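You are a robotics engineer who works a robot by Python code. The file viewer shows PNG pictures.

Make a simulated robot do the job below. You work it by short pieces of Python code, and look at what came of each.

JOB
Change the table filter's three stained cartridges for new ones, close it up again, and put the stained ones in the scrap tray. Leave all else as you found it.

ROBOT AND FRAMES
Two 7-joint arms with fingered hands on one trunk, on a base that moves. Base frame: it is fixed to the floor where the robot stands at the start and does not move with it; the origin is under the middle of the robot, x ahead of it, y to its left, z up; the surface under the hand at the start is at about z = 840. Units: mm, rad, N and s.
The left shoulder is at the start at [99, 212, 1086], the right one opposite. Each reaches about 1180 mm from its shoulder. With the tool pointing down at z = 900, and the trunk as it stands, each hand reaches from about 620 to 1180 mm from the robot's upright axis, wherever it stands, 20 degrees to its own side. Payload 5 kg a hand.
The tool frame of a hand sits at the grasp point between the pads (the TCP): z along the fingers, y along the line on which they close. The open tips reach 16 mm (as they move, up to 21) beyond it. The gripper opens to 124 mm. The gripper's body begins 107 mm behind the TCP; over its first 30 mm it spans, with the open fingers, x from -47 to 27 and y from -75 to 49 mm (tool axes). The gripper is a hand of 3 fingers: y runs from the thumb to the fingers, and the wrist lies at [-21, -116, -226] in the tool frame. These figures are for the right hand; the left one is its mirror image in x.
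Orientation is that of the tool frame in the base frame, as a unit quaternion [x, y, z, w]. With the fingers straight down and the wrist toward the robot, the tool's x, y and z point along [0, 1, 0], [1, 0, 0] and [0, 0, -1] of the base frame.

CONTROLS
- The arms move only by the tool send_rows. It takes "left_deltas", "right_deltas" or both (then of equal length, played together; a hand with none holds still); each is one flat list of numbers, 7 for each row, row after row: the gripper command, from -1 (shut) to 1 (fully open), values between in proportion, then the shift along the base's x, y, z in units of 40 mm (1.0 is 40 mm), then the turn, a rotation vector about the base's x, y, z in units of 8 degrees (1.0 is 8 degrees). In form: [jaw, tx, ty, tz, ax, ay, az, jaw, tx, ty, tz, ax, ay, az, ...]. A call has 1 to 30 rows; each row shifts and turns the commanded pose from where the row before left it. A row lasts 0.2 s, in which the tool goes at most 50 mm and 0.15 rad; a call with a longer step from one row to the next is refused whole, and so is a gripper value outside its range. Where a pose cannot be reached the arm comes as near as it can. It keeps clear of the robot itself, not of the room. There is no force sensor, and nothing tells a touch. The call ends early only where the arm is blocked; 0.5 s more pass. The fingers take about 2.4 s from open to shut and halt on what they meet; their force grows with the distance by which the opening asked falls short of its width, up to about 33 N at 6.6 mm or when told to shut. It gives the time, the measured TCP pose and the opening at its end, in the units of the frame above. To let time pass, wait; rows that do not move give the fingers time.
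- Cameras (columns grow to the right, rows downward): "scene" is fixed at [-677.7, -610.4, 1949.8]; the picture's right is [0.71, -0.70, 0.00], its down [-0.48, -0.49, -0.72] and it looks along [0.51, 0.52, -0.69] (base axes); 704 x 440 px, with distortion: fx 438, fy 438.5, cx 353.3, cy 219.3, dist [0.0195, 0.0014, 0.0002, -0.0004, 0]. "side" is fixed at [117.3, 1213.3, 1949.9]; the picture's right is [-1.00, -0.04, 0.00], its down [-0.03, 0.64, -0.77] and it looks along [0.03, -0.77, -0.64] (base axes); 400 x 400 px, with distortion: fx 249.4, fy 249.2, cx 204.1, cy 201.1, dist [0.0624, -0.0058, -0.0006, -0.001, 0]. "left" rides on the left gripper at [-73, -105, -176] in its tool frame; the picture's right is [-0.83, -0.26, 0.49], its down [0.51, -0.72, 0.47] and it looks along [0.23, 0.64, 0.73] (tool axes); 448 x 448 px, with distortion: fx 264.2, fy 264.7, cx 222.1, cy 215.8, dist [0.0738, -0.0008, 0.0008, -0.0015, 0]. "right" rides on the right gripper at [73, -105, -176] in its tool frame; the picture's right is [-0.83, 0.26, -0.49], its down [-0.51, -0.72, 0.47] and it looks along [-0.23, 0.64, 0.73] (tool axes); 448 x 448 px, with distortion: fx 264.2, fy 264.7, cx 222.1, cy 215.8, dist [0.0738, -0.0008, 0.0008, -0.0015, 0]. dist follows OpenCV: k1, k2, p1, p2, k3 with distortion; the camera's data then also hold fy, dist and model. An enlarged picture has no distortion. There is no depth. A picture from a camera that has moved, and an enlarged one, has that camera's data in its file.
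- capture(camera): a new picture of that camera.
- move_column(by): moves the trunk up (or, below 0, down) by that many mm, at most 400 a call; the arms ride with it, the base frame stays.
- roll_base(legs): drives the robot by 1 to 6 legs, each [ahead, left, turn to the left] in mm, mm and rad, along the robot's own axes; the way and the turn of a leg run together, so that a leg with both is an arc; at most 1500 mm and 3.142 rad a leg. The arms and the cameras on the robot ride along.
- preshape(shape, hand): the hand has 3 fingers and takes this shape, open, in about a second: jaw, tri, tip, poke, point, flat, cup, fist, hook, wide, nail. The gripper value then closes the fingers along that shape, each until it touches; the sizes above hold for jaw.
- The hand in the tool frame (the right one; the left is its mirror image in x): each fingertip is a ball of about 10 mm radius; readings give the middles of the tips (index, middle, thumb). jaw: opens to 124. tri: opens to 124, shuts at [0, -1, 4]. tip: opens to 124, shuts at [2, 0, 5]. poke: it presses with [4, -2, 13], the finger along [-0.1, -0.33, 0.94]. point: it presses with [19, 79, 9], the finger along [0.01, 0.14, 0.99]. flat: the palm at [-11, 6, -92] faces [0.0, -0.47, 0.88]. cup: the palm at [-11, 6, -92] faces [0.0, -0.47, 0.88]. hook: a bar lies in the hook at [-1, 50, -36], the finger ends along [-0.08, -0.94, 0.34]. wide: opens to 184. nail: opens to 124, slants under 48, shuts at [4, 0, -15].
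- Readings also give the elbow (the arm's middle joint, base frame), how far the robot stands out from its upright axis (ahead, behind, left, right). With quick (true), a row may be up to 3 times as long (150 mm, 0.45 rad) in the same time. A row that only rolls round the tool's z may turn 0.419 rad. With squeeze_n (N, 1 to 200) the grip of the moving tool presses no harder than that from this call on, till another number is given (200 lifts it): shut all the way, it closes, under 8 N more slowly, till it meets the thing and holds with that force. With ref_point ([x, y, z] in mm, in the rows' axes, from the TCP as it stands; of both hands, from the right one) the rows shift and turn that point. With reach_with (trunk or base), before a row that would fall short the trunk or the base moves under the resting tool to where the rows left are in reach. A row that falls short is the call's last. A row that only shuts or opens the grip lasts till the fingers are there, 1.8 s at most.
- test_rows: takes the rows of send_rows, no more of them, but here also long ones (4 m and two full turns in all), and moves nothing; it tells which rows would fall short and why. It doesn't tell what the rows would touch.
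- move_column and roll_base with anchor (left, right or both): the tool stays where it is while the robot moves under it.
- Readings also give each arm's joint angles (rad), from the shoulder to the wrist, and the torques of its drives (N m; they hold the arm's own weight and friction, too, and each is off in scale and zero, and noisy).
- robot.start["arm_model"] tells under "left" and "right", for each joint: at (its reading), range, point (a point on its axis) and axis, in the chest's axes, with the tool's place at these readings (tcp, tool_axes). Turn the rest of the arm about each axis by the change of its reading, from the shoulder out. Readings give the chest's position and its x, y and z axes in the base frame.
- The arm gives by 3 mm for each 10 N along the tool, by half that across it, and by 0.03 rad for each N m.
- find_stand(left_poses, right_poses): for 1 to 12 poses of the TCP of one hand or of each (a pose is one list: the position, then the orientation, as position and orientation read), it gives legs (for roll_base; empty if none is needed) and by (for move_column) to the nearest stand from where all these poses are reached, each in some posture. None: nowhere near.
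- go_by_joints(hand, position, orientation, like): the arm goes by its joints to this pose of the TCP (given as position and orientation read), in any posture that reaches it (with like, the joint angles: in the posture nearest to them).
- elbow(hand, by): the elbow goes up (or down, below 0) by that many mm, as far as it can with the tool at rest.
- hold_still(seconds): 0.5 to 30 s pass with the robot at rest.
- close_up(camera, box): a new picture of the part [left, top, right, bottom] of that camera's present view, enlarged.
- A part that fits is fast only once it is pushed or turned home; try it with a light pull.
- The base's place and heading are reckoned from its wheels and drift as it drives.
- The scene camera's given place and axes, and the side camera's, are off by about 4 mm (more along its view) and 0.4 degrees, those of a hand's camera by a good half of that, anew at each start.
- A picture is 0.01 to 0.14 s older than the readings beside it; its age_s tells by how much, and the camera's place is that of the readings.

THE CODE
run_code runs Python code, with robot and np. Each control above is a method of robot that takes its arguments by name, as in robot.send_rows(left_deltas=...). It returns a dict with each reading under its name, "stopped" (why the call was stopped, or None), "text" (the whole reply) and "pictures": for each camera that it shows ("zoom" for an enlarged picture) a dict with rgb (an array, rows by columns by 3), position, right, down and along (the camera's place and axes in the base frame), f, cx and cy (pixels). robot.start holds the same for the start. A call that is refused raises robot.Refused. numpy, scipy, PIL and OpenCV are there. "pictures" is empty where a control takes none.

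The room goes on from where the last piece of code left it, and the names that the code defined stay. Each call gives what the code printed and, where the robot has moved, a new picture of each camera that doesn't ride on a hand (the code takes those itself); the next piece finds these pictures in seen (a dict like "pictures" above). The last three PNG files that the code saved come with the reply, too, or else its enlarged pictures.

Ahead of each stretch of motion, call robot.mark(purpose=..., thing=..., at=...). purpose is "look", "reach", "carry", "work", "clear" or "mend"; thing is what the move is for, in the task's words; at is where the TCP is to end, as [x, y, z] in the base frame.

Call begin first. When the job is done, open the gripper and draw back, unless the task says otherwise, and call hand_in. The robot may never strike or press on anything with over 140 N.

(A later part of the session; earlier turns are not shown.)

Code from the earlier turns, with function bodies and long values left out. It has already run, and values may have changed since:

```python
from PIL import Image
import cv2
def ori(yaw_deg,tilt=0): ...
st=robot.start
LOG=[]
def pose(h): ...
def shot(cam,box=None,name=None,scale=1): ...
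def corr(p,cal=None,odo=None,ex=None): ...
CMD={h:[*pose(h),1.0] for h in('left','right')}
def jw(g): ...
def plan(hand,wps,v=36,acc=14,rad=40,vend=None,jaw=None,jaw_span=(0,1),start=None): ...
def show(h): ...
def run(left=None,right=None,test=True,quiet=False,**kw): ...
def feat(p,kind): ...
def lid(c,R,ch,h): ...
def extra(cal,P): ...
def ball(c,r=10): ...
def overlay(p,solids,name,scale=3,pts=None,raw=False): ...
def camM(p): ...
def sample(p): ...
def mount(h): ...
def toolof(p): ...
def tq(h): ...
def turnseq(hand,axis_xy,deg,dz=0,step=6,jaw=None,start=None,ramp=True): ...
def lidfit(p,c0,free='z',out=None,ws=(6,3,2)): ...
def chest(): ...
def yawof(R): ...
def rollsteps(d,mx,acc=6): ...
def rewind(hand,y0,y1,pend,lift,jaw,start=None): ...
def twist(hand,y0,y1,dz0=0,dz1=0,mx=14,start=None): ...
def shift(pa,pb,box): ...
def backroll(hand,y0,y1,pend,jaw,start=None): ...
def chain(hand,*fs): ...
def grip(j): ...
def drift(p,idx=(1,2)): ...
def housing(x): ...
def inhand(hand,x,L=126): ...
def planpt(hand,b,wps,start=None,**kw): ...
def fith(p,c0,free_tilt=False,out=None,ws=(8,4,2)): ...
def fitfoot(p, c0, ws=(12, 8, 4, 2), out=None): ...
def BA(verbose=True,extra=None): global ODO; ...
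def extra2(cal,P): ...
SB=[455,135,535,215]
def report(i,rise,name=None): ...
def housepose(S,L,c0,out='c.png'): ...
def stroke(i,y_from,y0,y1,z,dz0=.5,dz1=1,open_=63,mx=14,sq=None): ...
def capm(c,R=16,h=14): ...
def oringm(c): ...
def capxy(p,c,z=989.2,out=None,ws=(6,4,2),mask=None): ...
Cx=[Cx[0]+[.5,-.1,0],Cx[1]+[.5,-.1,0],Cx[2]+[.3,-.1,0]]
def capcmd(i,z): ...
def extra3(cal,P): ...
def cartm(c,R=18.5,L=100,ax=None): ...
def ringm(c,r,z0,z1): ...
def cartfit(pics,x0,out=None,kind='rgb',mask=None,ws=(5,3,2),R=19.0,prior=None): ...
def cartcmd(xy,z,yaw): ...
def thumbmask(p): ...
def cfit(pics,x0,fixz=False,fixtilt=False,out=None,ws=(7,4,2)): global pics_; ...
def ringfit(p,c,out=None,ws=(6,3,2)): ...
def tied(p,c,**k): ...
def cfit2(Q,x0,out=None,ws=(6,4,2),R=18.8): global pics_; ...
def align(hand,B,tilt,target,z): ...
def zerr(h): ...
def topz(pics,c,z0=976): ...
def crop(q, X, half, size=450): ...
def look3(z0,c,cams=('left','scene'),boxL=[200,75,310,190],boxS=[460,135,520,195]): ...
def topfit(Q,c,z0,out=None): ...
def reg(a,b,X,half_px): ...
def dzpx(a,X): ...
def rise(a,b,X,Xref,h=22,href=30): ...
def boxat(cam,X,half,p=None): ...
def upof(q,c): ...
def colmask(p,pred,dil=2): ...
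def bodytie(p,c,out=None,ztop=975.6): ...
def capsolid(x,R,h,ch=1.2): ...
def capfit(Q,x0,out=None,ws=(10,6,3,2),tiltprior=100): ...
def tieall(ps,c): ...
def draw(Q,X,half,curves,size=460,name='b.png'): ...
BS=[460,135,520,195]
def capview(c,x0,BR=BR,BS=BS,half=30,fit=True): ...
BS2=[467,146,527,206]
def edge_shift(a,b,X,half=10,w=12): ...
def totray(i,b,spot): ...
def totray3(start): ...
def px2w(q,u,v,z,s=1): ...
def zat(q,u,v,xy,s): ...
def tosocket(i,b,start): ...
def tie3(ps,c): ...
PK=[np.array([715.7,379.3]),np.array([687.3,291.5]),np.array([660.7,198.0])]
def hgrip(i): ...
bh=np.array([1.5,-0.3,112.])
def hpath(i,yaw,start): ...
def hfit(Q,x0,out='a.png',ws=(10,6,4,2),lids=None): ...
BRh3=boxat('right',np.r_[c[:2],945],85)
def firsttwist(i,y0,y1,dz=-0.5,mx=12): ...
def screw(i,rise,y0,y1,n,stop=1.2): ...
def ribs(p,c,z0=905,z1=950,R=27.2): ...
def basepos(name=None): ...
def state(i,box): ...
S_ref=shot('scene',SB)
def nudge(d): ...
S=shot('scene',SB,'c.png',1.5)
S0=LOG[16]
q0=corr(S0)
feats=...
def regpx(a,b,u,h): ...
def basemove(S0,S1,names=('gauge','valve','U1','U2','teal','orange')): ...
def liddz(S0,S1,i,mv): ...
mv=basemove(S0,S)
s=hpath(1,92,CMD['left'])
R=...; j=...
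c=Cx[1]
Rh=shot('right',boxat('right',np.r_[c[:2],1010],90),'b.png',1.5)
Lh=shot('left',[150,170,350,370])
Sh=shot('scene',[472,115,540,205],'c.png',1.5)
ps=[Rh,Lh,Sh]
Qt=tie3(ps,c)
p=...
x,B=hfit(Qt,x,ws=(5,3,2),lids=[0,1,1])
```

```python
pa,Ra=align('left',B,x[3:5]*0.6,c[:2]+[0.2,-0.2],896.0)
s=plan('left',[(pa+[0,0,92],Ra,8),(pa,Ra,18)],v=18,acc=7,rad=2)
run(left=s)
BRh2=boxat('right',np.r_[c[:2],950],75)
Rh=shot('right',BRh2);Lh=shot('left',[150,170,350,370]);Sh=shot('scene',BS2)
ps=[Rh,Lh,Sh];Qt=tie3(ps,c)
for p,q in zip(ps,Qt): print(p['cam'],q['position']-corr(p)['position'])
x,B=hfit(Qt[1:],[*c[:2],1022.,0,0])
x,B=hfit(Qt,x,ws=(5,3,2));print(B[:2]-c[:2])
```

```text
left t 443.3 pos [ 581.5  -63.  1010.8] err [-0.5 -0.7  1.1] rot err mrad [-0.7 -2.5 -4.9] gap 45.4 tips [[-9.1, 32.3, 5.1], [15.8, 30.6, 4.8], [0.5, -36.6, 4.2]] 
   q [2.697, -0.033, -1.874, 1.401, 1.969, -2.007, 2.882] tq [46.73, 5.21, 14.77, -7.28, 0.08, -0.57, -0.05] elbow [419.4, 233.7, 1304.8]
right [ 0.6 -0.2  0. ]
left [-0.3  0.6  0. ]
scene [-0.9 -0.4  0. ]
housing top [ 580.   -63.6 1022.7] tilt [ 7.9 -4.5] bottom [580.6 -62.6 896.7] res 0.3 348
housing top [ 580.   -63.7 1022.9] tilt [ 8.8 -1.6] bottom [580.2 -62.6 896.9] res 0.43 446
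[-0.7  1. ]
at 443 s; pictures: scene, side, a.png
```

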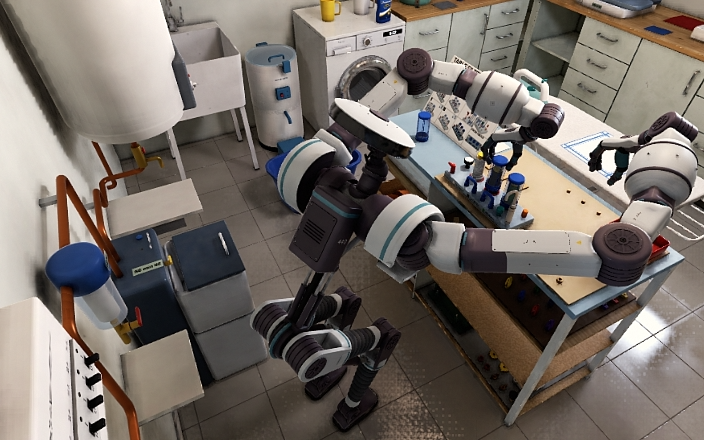

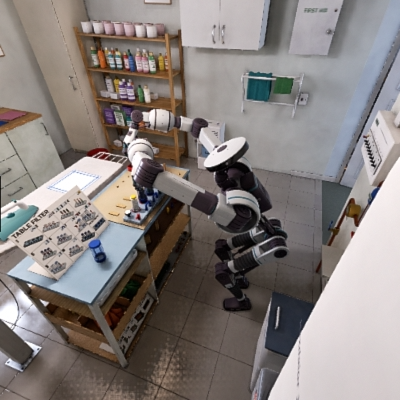

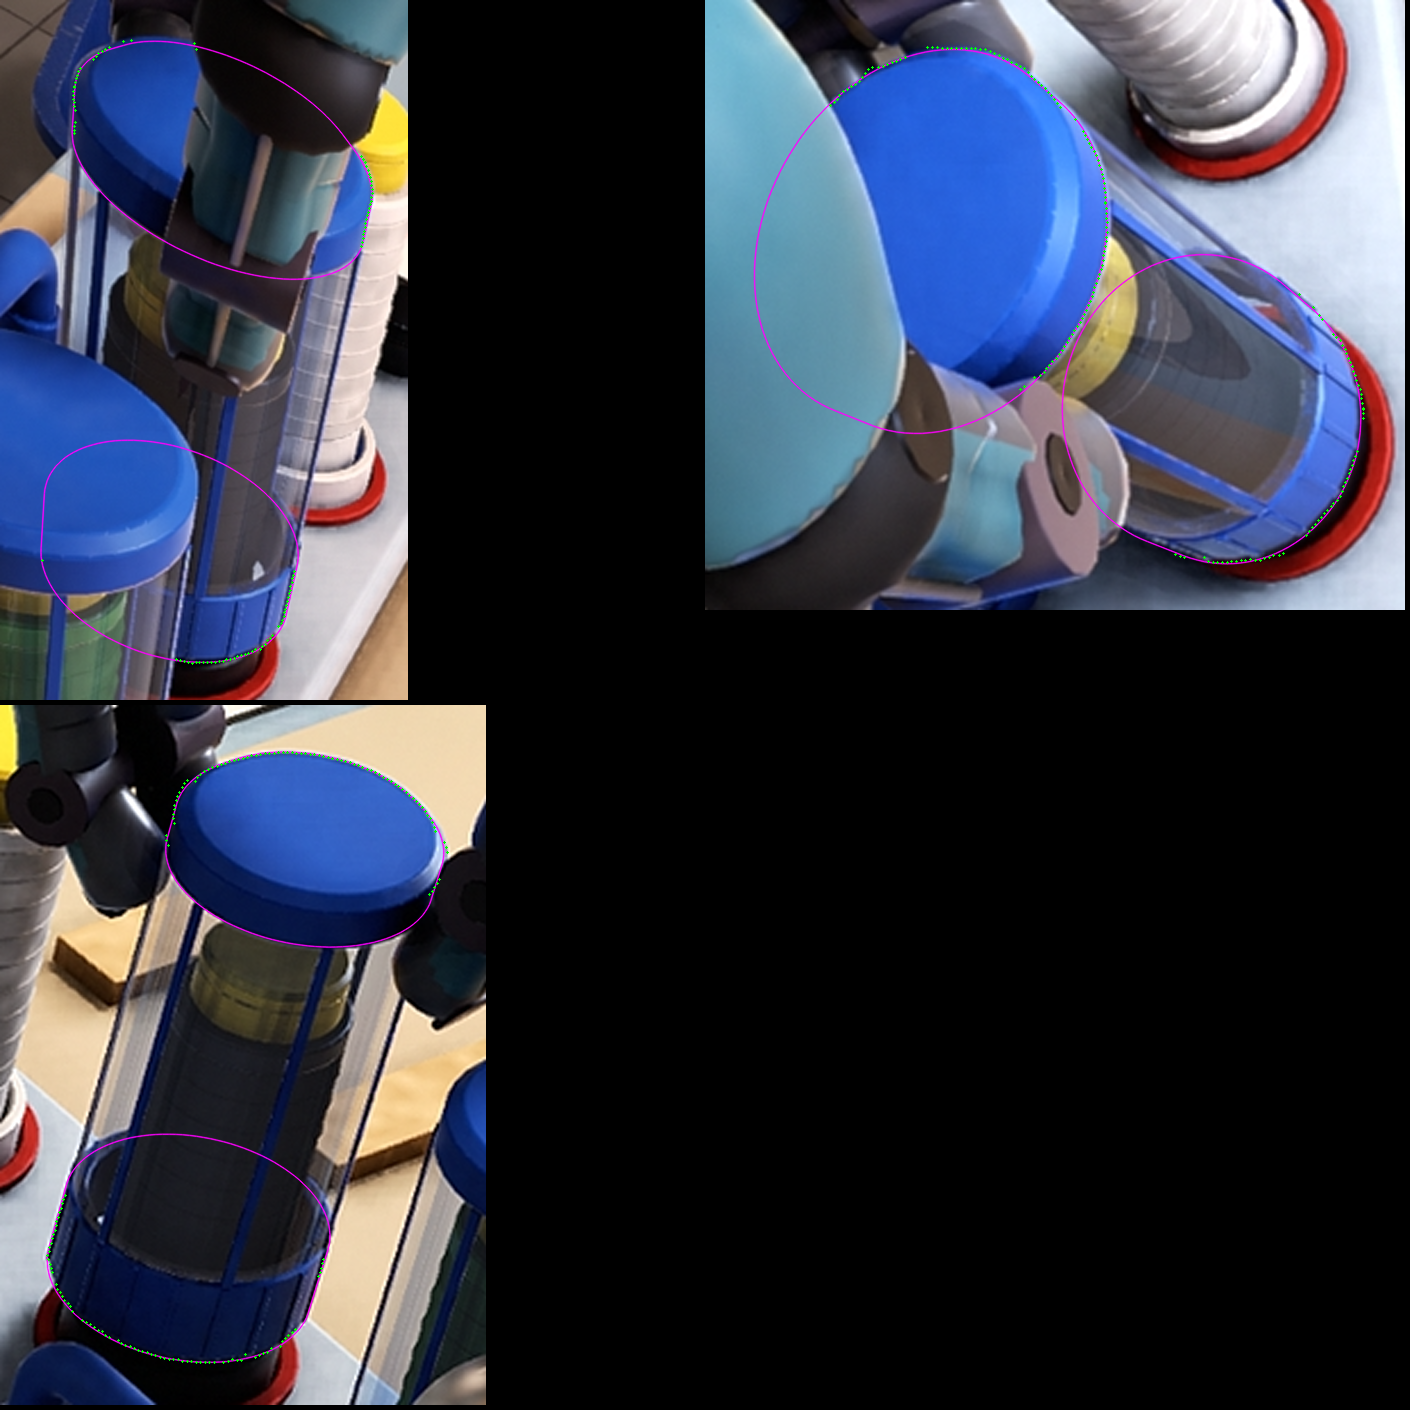

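```python
pa,Ra=align('left',B,x[3:5]*0.4,c[:2]+[-0.2,0.2],885.5)
robot.mark(purpose='work',thing='carbon housing: set on its thread',at=list(map(float,pa)))
run(left=plan('left',[(pa,Ra)],v=4,acc=3))
Rh=shot('right',BRh2);Lh=shot('left',[150,170,350,370]);Sh=shot('scene',BS2)
ps=[Rh,Lh,Sh];Qt=[corr(p) for p in ps]
for q,d in zip(Qt,([.6,-.4,0],[-.3,.6,0],[-.9,-.4,0])): q['position']=q['position']+d
x,B=hfit(Qt,[*c[:2],1015,0,0])
x,B=hfit(Qt,x,ws=(5,3,2));print(B[:2]-c[:2])
z,S=report(1,9)
```

```text
left t 444.5 pos [583.4 -62.8 999.9] err [ 0.9 -0.1  1.6] rot err mrad [-1.2 -5.2 -2.9] gap 45.6 tips [[-9.1, 32.3, 5.1], [15.8, 30.6, 4.8], [0.1, -37.0, 3.9]] 
   q [2.667, -0.028, -1.859, 1.408, 1.944, -2.009, 2.897] tq [39.78, 3.93, 10.5, -5.91, 0.52, 0.08, -0.44] elbow [427.9, 235.9, 1291.8]
housing top [ 580.2  -63.1 1015. ] tilt [-4.9  0.3] bottom [580.2 -63.7 889. ] res 0.47 429
housing top [ 580.2  -63.1 1015. ] tilt [-4.6  0.2] bottom [580.2 -63.7 889. ] res 0.47 426
[-0.7 -0.1]
t 444.5 rise 9.25 (expected 9.00) err [ 0.9 -0.1  1.6] rot [-1.2 -5.2 -2.9] gap 45.6 q5,6 [-2.009, 2.897] tq [39.78, 3.93, 10.5, -5.91, 0.52, 0.08, -0.44]
at 445 s; pictures: scene, side, a.png
```

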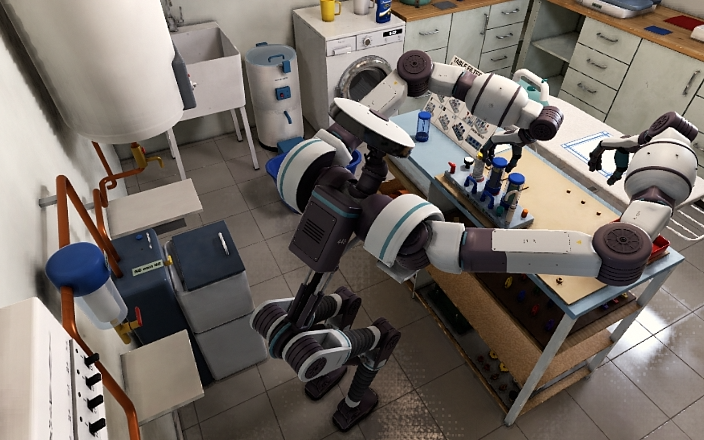

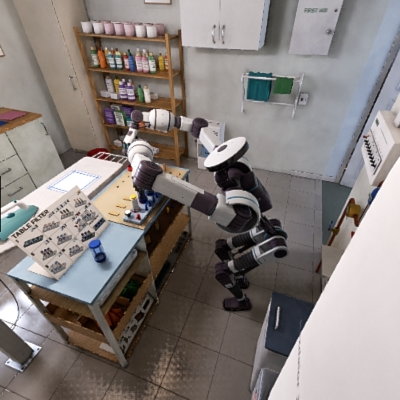

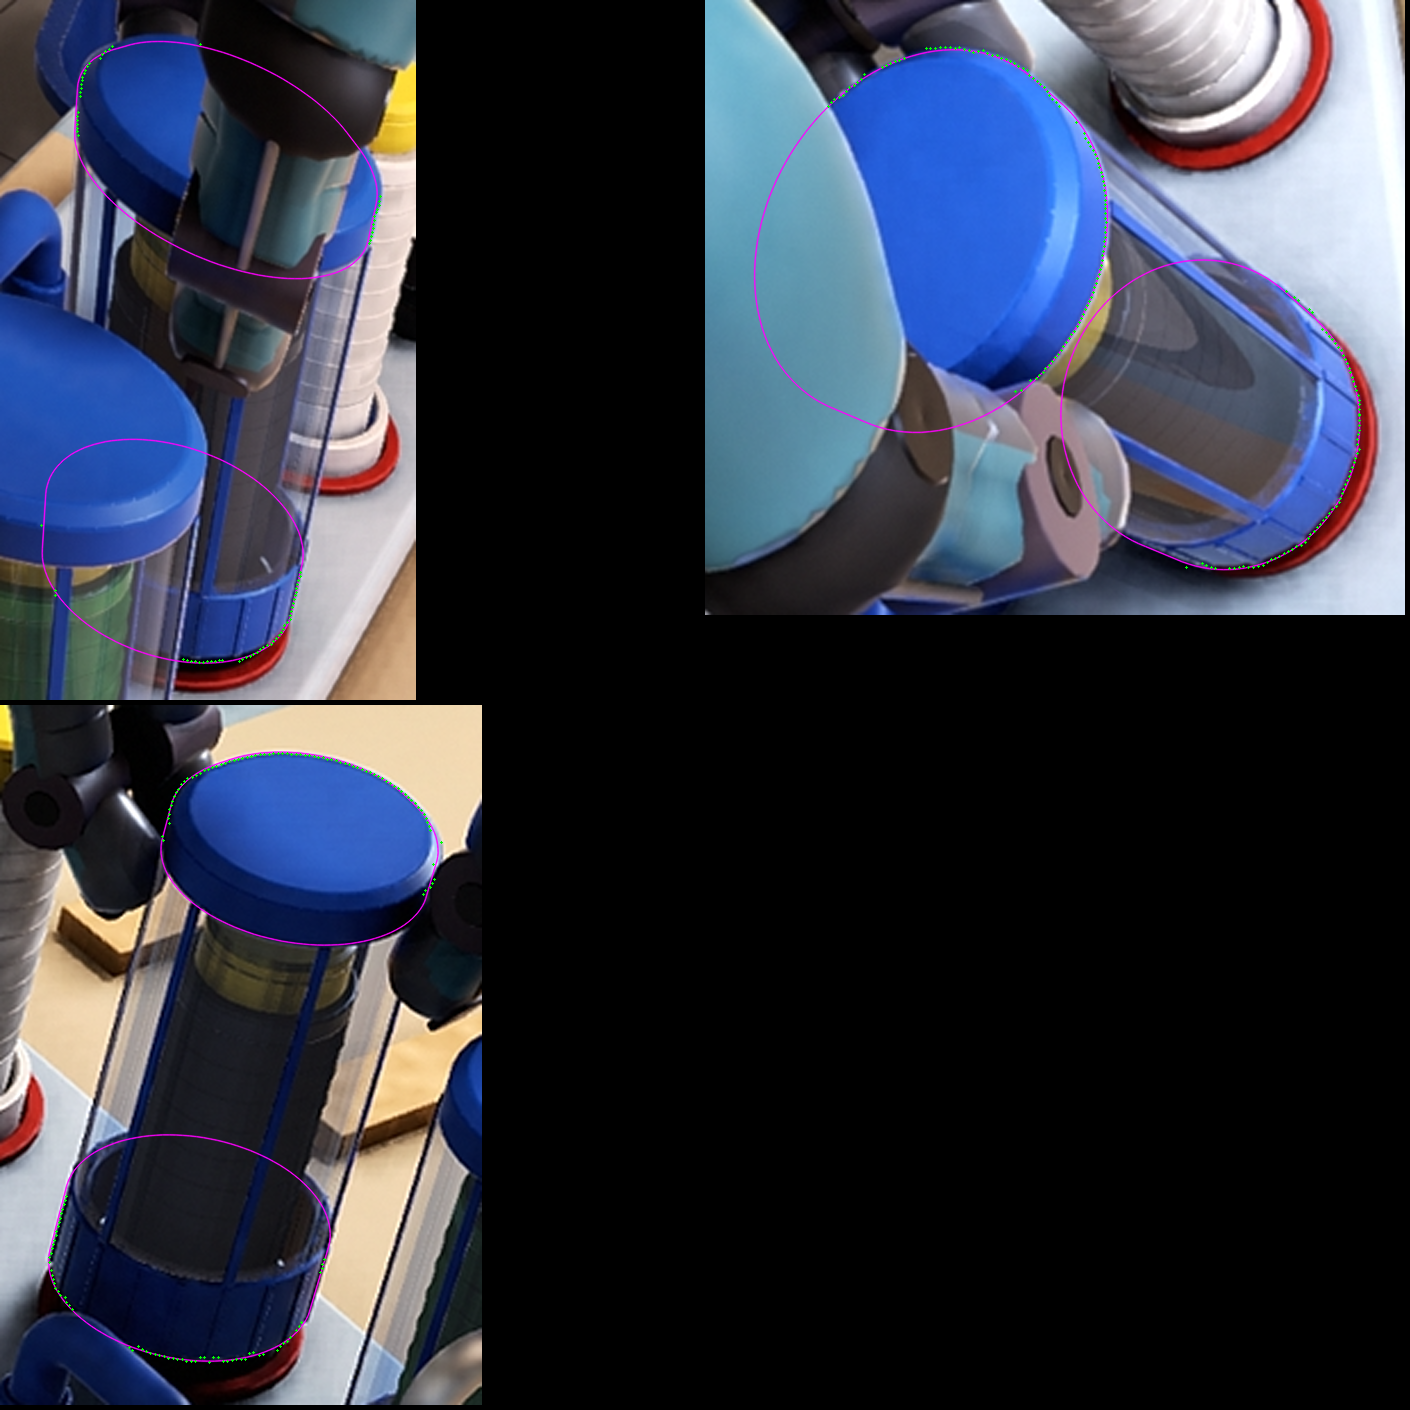

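```python
print(np.round(robot.start['arm_model']['left']['range'],2))
robot.mark(purpose='work',thing='carbon housing: screw on',at=[float(Cx[1][0]),float(Cx[1][1]),992.])
run(left=firsttwist(1,92,-69),squeeze_n=24)
z,S=report(1,9.25-161/120,'a.png')
Rh=shot('right',BRh3,'b.png',1.5);print(ribs(Rh,Cx[2]))
sd=shot('side',boxat('side',np.r_[Cx[1][:2],990],24),'c.png',1.5)
```

```text
[[-1.1  3. ]
 [-0.4  2.6]
 [-2.6  2.6]
 [ 0.   2.5]
 [-2.9  2.9]
 [-2.   2. ]
 [-3.   3. ]]
left t 448.2 pos [580.6 -65.5 999.5] err [-0.2 -0.1  1.7] rot err mrad [-0.8  3.2 -2.3] gap 44.9 tips [[-9.2, 30.9, 5.2], [16.1, 29.6, 3.8], [-0.4, -35.9, 3.8]] 
   q [2.438, 0.478, -1.557, 1.812, 1.7, -0.998, 0.162] tq [45.09, -0.77, 17.65, -6.91, -0.72, 1.88, -0.68] elbow [425.0, 469.4, 1187.0]
t 448.2 rise 8.04 (expected 7.91) err [-0.2 -0.1  1.7] rot [-0.8  3.2 -2.3] gap 44.9 q5,6 [-0.998, 0.162] tq [45.09, -0.77, 17.65, -6.91, -0.72, 1.88, -0.68]
[(-123.8, 0.13), (-75.0, 0.31)]
at 448 s; pictures: scene, side, a.png, b.png, c.png
```

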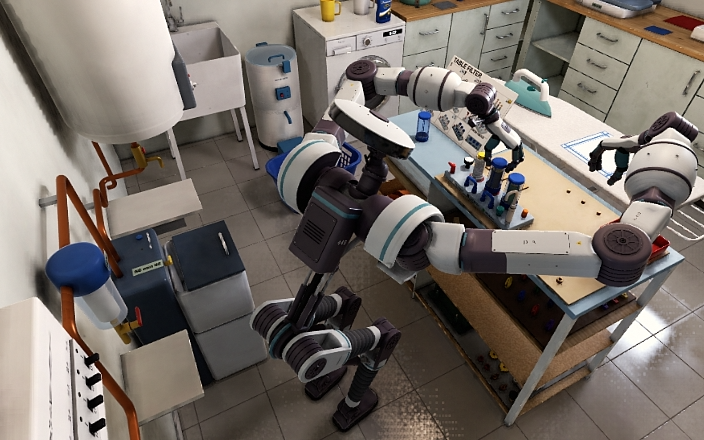

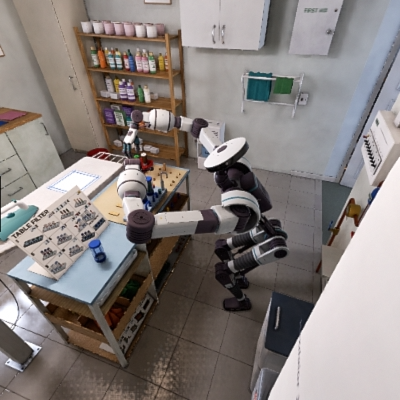

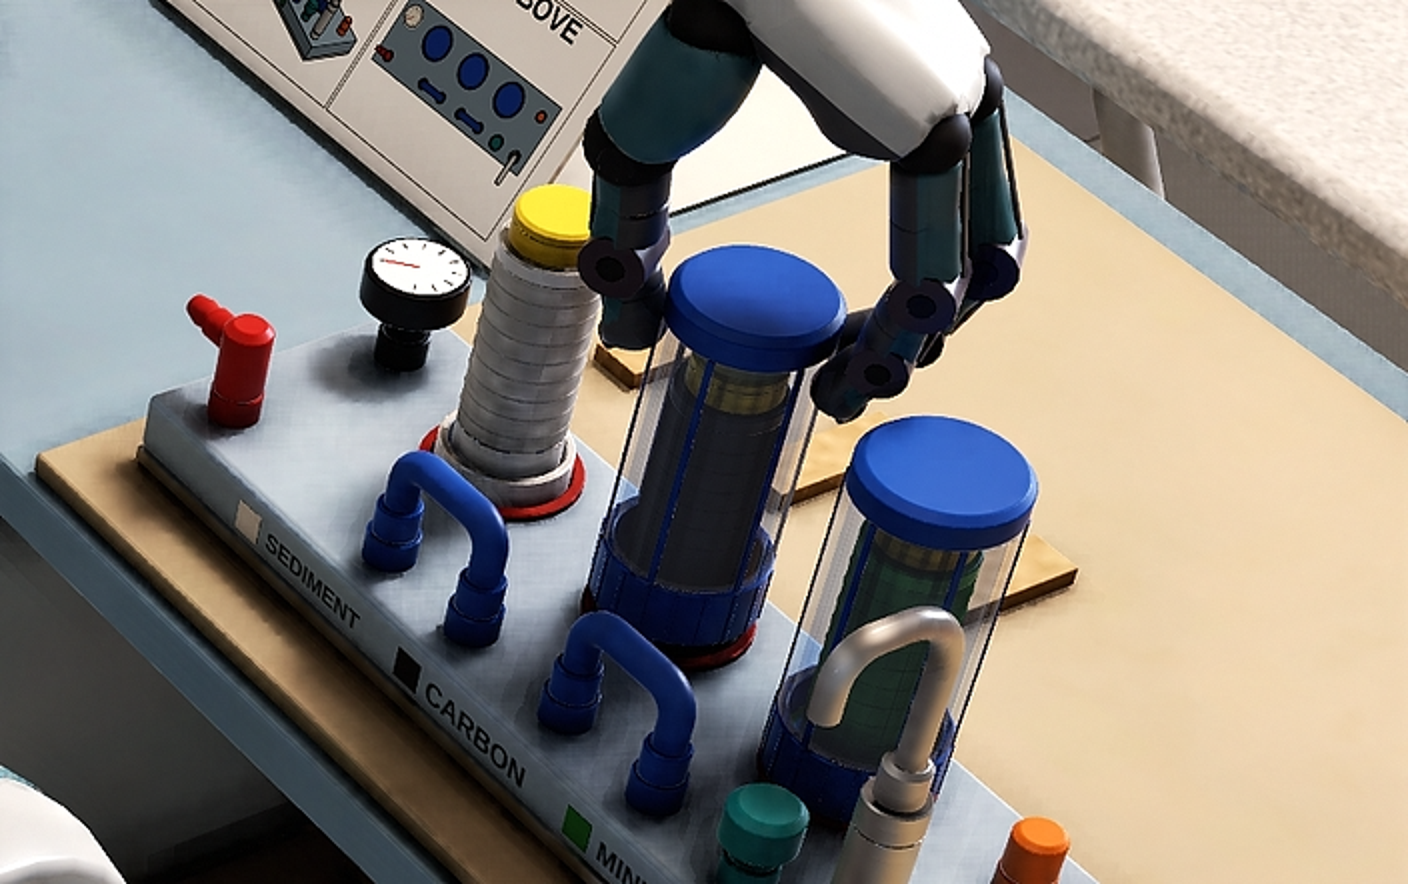

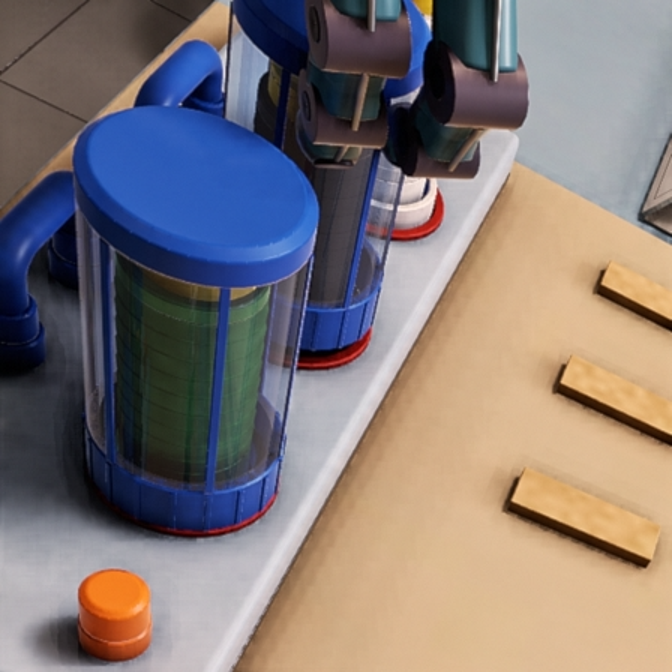

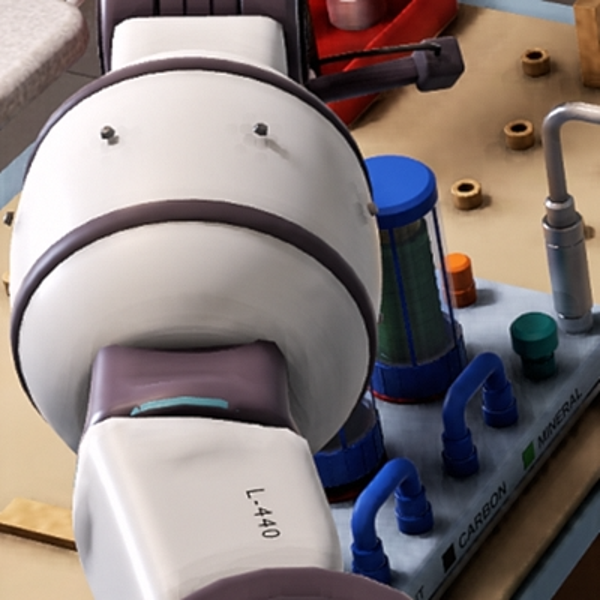

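```python
rise2=screw(1,8.04,94,-70,5)
z,S=report(1,rise2,'a.png')
Rh=shot('right',BRh3,'b.png',1.5);print(ribs(Rh,Cx[2]))
```

```text
t 455.9 rise 6.77 (expected 6.67) err [-1.7  0.6 -0.7] rot [ 1.4 -7.9 -9.6] gap 45.8 q5,6 [-1.002, 0.124] tq [46.37, -2.16, 20.44, -5.8, -0.46, 2.73, -0.5]
t 463.9 rise 5.31 (expected 5.40) err [1.2 1.7 1.3] rot [-3.6 -2.7 -3.3] gap 44.7 q5,6 [-0.998, 0.127] tq [43.62, -5.79, 18.78, -1.5, 0.84, 2.62, -0.09]
t 471.9 rise 4.03 (expected 3.94) err [-0.6  0.5  1.9] rot [-2.9 -6.6 -9.6] gap 44.6 q5,6 [-0.995, 0.124] tq [43.09, -4.2, 17.9, -3.62, 0.26, 2.5, -0.44]
t 479.6 rise 2.65 (expected 2.66) err [ 0.  -1.4 -0.4] rot [-5.6 -3.  -3.3] gap 43.8 q5,6 [-0.993, 0.129] tq [45.83, -4.52, 20.96, -4.46, 0.4, 2.79, -0.39]
t 487.7 rise 1.30 (expected 1.29) err [-1.4  0.8 -0.1] rot [ -3.8 -12.9 -11.5] gap 44.9 q5,6 [-0.995, 0.12] tq [48.55, -2.8, 20.32, -6.73, -0.22, 2.72, -0.22]
t 487.7 rise 1.30 (expected 1.30) err [-1.4  0.8 -0.1] rot [ -3.8 -12.9 -11.5] gap 44.9 q5,6 [-0.995, 0.12] tq [48.55, -2.8, 20.32, -6.73, -0.22, 2.72, -0.22]
[(-123.5, 0.14), (-75.0, 0.31)]
at 488 s; pictures: scene, side, a.png, b.png
```

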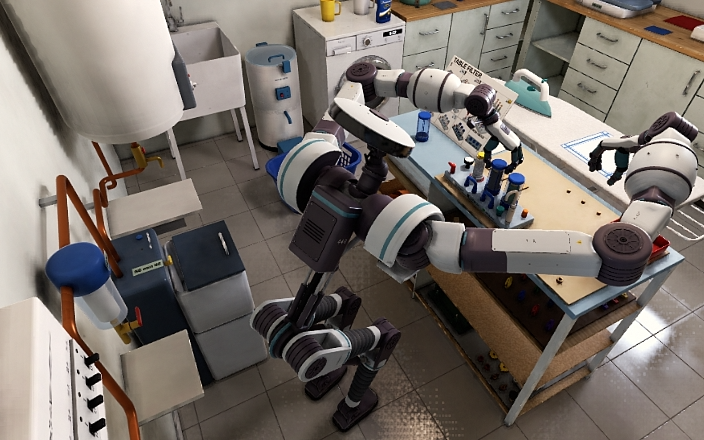

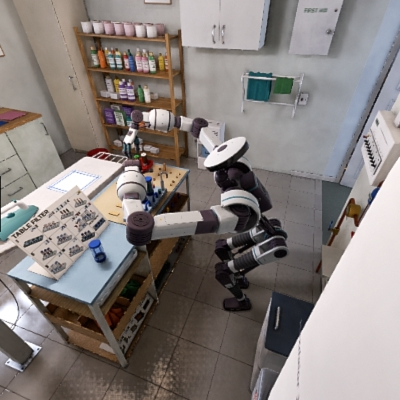

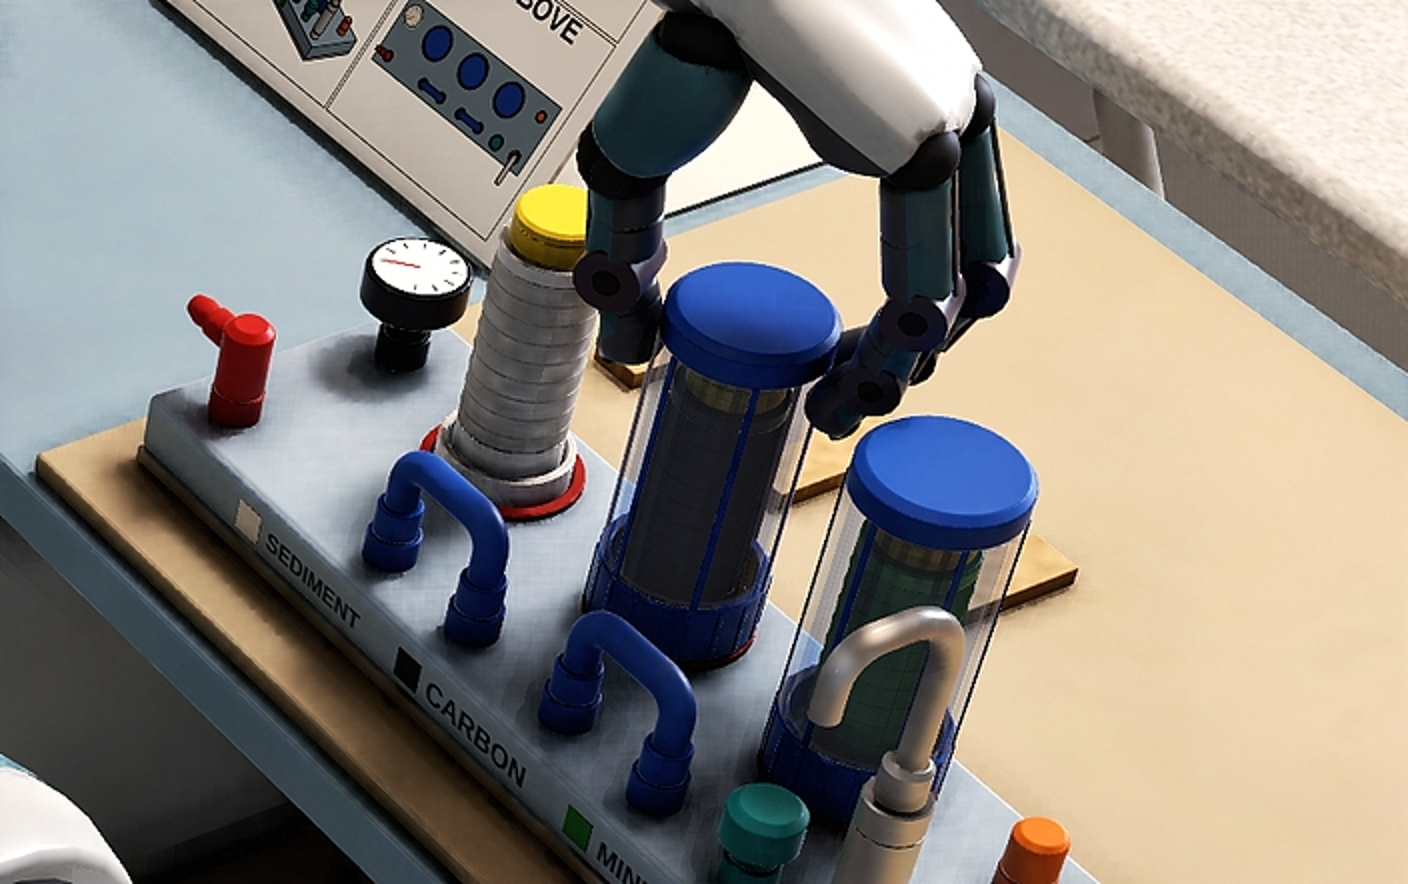

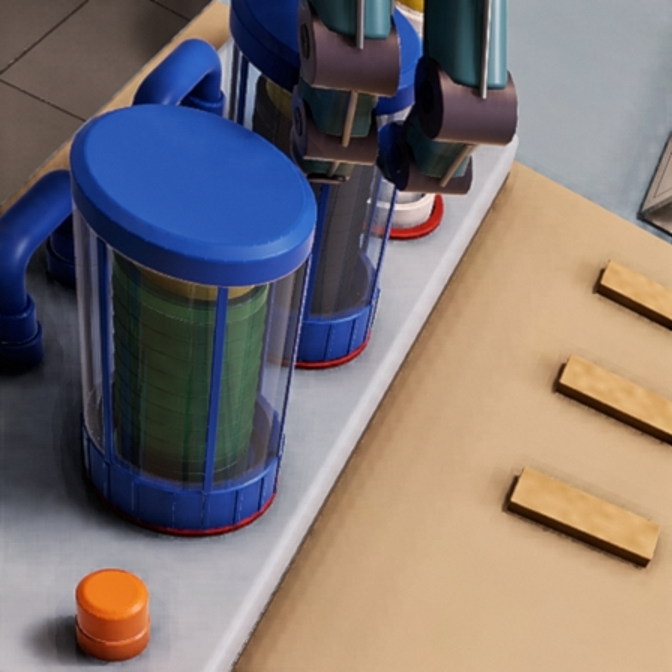

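```python
def state2(i):
    S=shot('scene',SB);z=lidfit(S,Cx[i]+[0,0,.3],ws=(4,3,2))-1006
    Sz=shot('scene',[455+10*i,135+11*i,515+10*i,195+11*i])
    g,_=reg(S_ref,S,np.array([637,88,916.]),24);v,_=regpx(S_ref,S,(520,424),12)
    P,R=pose('left')
    print('yaw %.0f rise %.2f'%(yawof(CMD['left'][1]),z),'ribs',ribs(Sz,Cx[i],912,950),'tq',st['left_joint torques'][4:],'rot err z %.1f'%((R*CMD['left'][1].inv()).as_rotvec()[2]*1000),'thumb x',st['left_fingertips'][2][0],'base px',g.round(2),v.round(2))
    return (R*CMD['left'][1].inv()).as_rotvec()[2]*1000,Sz
r=stroke(1,-70,95,-46,993.3,dz0=-.8,dz1=-.8,sq=24)
e,Sz=state2(1)
for k in range(2):
    if e>28: break
    nudge(12);e,Sz=state2(1)
Image.fromarray(Sz['rgb']).resize((1056,663)).save('a.png')
```

```text
yaw -46 rise 0.22 ribs [(-153.9, 0.36)] tq [-0.36, 2.48, -0.42] rot err z 2.7 thumb x -3.4 base px [ 0.5 -0.2] [0.4 0.1]
yaw -58 rise 0.17 ribs [(-159.9, 0.37)] tq [-0.02, 2.73, -0.73] rot err z 15.4 thumb x -6.3 base px [ 0.5 -0.2] [0.4 0.1]
yaw -70 rise 0.19 ribs [(-163.4, 0.37), (-114.6, 0.06)] tq [0.16, 2.83, -1.03] rot err z 21.0 thumb x -8.3 base px [ 0.8 -0. ] [0.4 0.2]
at 497 s; pictures: scene, side, a.png
```

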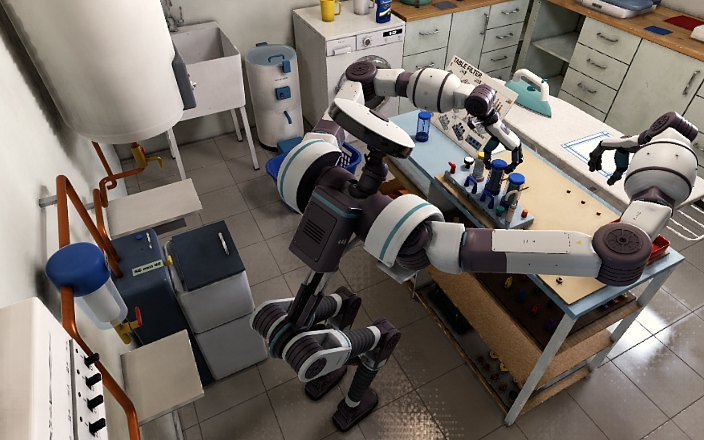

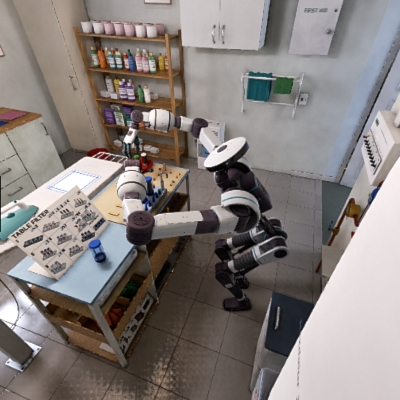

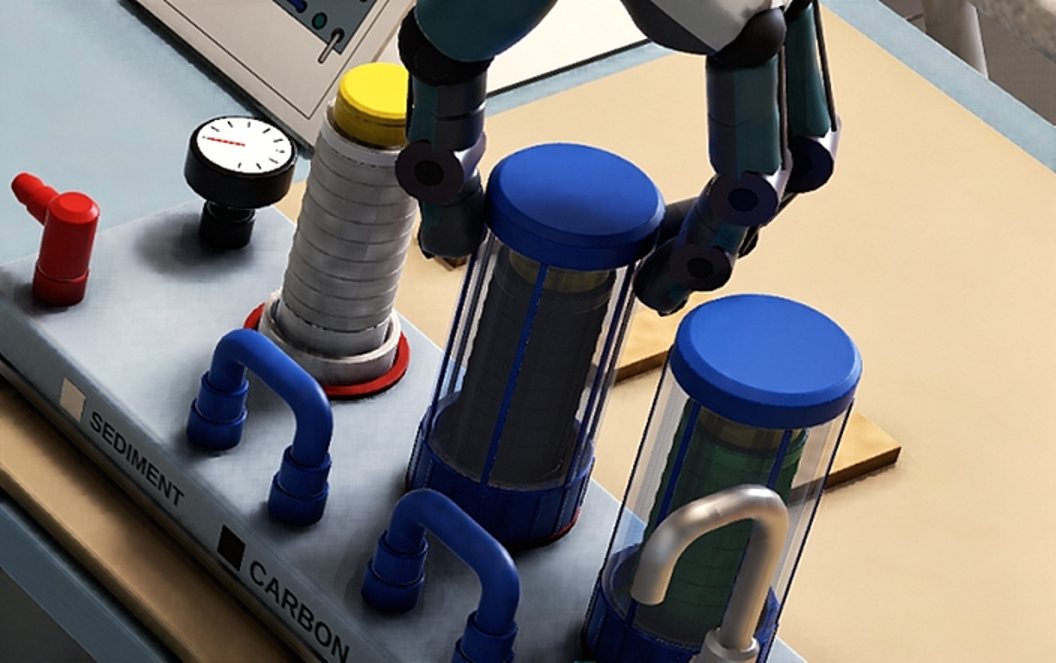

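```python
nudge(8);e,Sz=state2(1)
gh=hgrip(0)+np.r_[ori(-17).apply([0,-1.0,0])[:2],-0.5];print(gh)
p,R,j=CMD['left']
robot.mark(purpose='clear',thing='carbon housing',at=[float(p[0]),float(p[1]),1045.])
run(left=chain('left',lambda c_:[(p,ori(-72),-1),(p,ori(-66),-1)],grip(jw(63))),quiet=True)
print(st['left_finger_gap']);e,Sz=state2(1)
robot.mark(purpose='reach',thing='sediment housing',at=list(map(float,gh)))
s=plan('left',[(np.r_[p[:2],1050],ori(-66),20),(np.r_[gh[:2],1030],ori(-17)),(gh,ori(-17),16)],rad=[18,32],jaw=jw(74),jaw_span=(.2,1))
run(left=s)
L=shot('left',[150,170,350,370],'a.png',1.5);P_,R_=pose('left')
xy=lidfit(L,np.r_[PK[0],964],'xy',ws=(12,8,4,2));print(xy,R_.inv().apply(np.r_[xy,964]-P_))
S=shot('scene',SB,'c.png',1.5)
mv=basemove(S0,S,names=('gauge','valve','teal','orange'));liddz(S0,S,2,mv);liddz(S0,S,1,mv)
print('rings',ringfit(shot('scene',BS),Cx[0])-Cx[0][:2])
```

```text
yaw -78 rise 0.19 ribs [(-165.9, 0.36), (-138.4, 0.07)] tq [0.37, 2.95, -1.35] rot err z 29.1 thumb x -7.9 base px [ 1.  -0.1] [0.4 0.2]
[714.2 377.  949.5]
63.1
yaw -66 rise 0.36 ribs [(-165.4, 0.38), (-129.4, 0.07)] tq [0.42, 1.87, -0.12] rot err z -8.0 thumb x -0.9 base px [ 0.9 -0.1] [0.5 0.1]
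left t 504.4 pos [713.1 378.9 950.7] err [-1.1  1.9  1.2] rot err mrad [-4.4 -0.8 -7.1] gap 73.2 tips [[-8.9, 46.1, 5.2], [16.6, 46.2, 5.2], [0.1, -48.3, 3.9]] 
   q [2.468, 1.073, -1.721, 1.768, 1.449, -1.03, 0.449] tq [39.51, -9.78, 20.35, -1.27, 0.2, 2.12, -0.2] elbow [245.9, 684.5, 1145.1]
[715.9 379. ] [  0.9   2.7 -13.3]
   gauge [ 4.4 -1.9] 0.906 [ 4.1 -0.9]
   valve [ 3.6 -2.1] 0.991 [ 3.8 -0.3]
   teal [ 1.7 -1.5] 0.981 [2. 0.]
   orange [ 2.1 -1.1] 0.998 [ 1.9 -0.4]
base moved [ 3.  -0.4] deg -0.39
lid 3 start xy [ 552.6 -149.1] now [ 554.8 -149.5] height change -0.05
lid 2 start xy [578.9 -63.1] now [581.7 -63.7] height change -0.14
rings [ 1.8 -0.3]
at 504 s; pictures: scene, side, a.png, c.png
```

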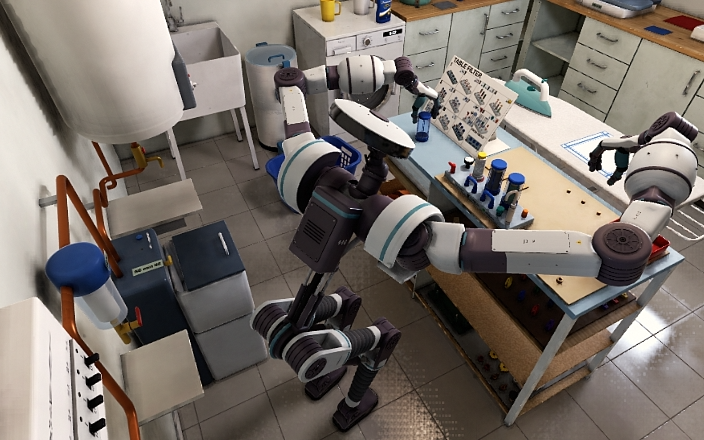

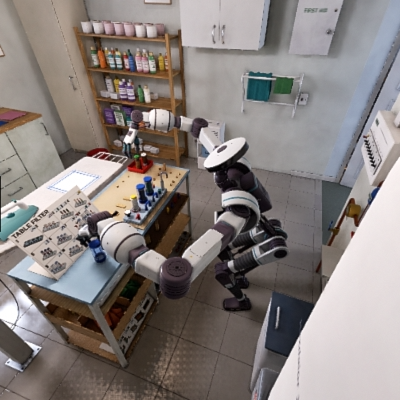

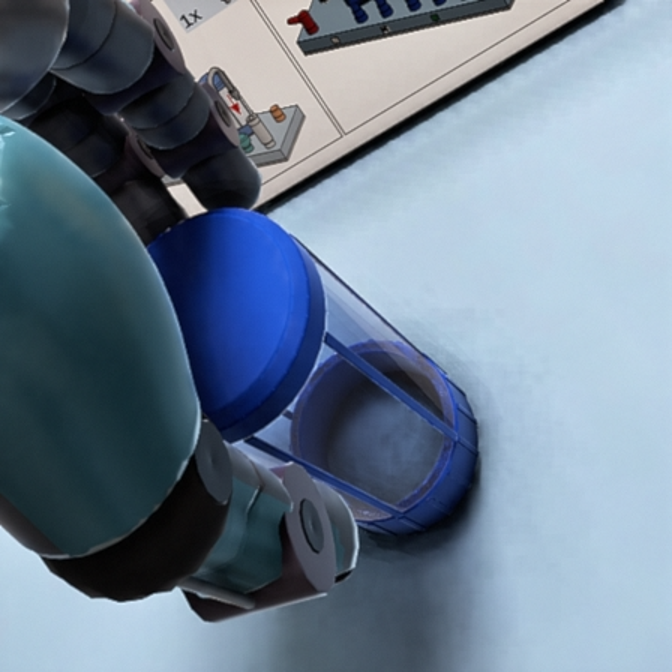

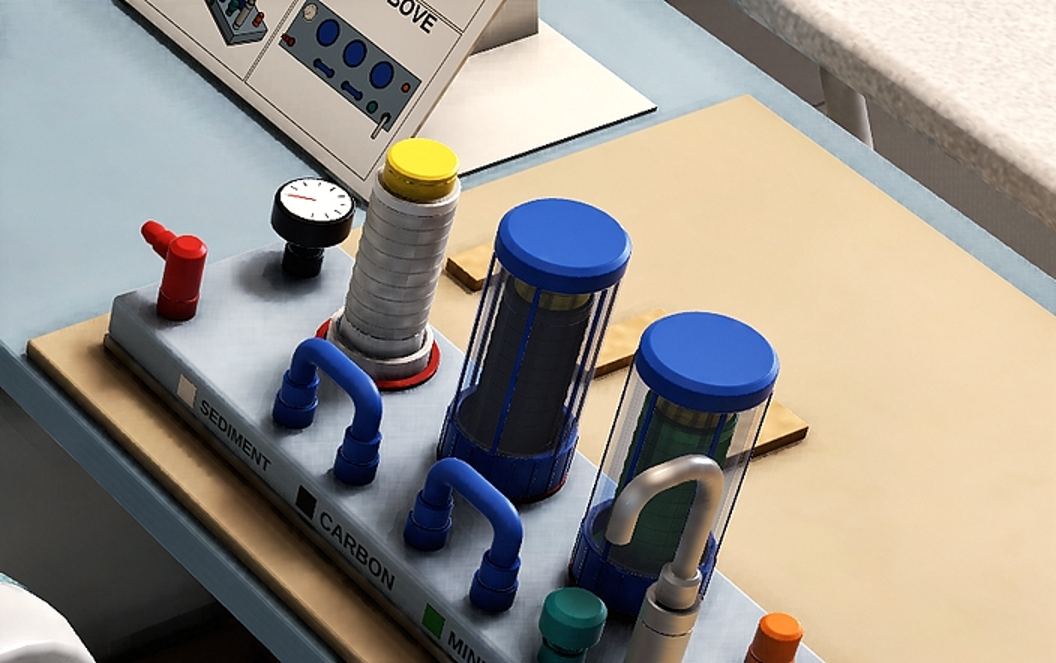

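```python
Cx[0]=Cx[0]+[0.8,-0.35,0];Cx[1]=Cx[1]+[0.5,-0.3,0];Cx[2]=Cx[2]+[0.2,-0.2,0]
robot.mark(purpose='carry',thing='sediment housing onto station 1',at=[float(Cx[0][0]),float(Cx[0][1]),1001.])
run(left=chain('left',grip(-1),grip(-1)),squeeze_n=20)
assert 43<st['left_finger_gap']<57
s=hpath(0,92,CMD['left'])
run(left=s)
c=Cx[0]
Rh=shot('right',boxat('right',np.r_[c[:2],1000],70),'b.png',1.5)
Lh=shot('left',[150,170,350,370])
Sh=shot('scene',[460,103,528,193],'c.png',1.5)
ps=[Rh,Lh,Sh];Qt=tie3(ps,c)
for p,q in zip(ps,Qt): print(p['cam'],q['position']-corr(p)['position'])
x,B=hfit(Qt[1:],[*c[:2],1124,0,0])
x,B=hfit(Qt,x,ws=(5,3,2),lids=[0,1,1]);print(B[:2]-c[:2])
```

```text
left t 506.1 pos [712.7 378.8 950. ] err [-1.5  1.8  0.5] rot err mrad [-4.4 -0.8 -7.1] gap 47.0 tips [[-8.0, 33.2, 5.0], [15.3, 32.4, 4.9], [0.3, -36.2, 3.7]] 
   q [2.466, 1.073, -1.721, 1.766, 1.449, -1.03, 0.449] tq [39.66, -9.56, 19.5, -2.59, 0.4, 1.99, -0.26] elbow [248.8, 687.3, 1144.4]
left t 512.3 pos [ 609.4   24.2 1110.9] err [-0.6  1.8 -0.1] rot err mrad [ 2.1 -4.  -8.9] gap 44.7 tips [[-7.7, 32.4, 4.5], [14.5, 31.3, 5.5], [0.3, -36.2, 3.7]] 
   q [2.904, 0.08, -1.998, 1.412, 2.042, -1.99, 2.667] tq [45.0, 2.82, 11.83, -10.89, -0.15, -0.43, -0.14] elbow [371.5, 290.2, 1383.6]
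right [ 0.8 -3.1  0. ]
left [-0.1 -0.7  0. ]
scene [-0.9 -0.4  0. ]
housing top [ 608.3   22.6 1124. ] tilt [6.8 9.8] bottom [607.1  23.5 998. ] res 0.38 314
housing top [ 608.6   21.9 1125.1] tilt [11.   9.8] bottom [607.4  23.3 999.1] res 0.29 400
[-1.1  1.2]
at 512 s; pictures: scene, side, b.png, c.png, a.png
```

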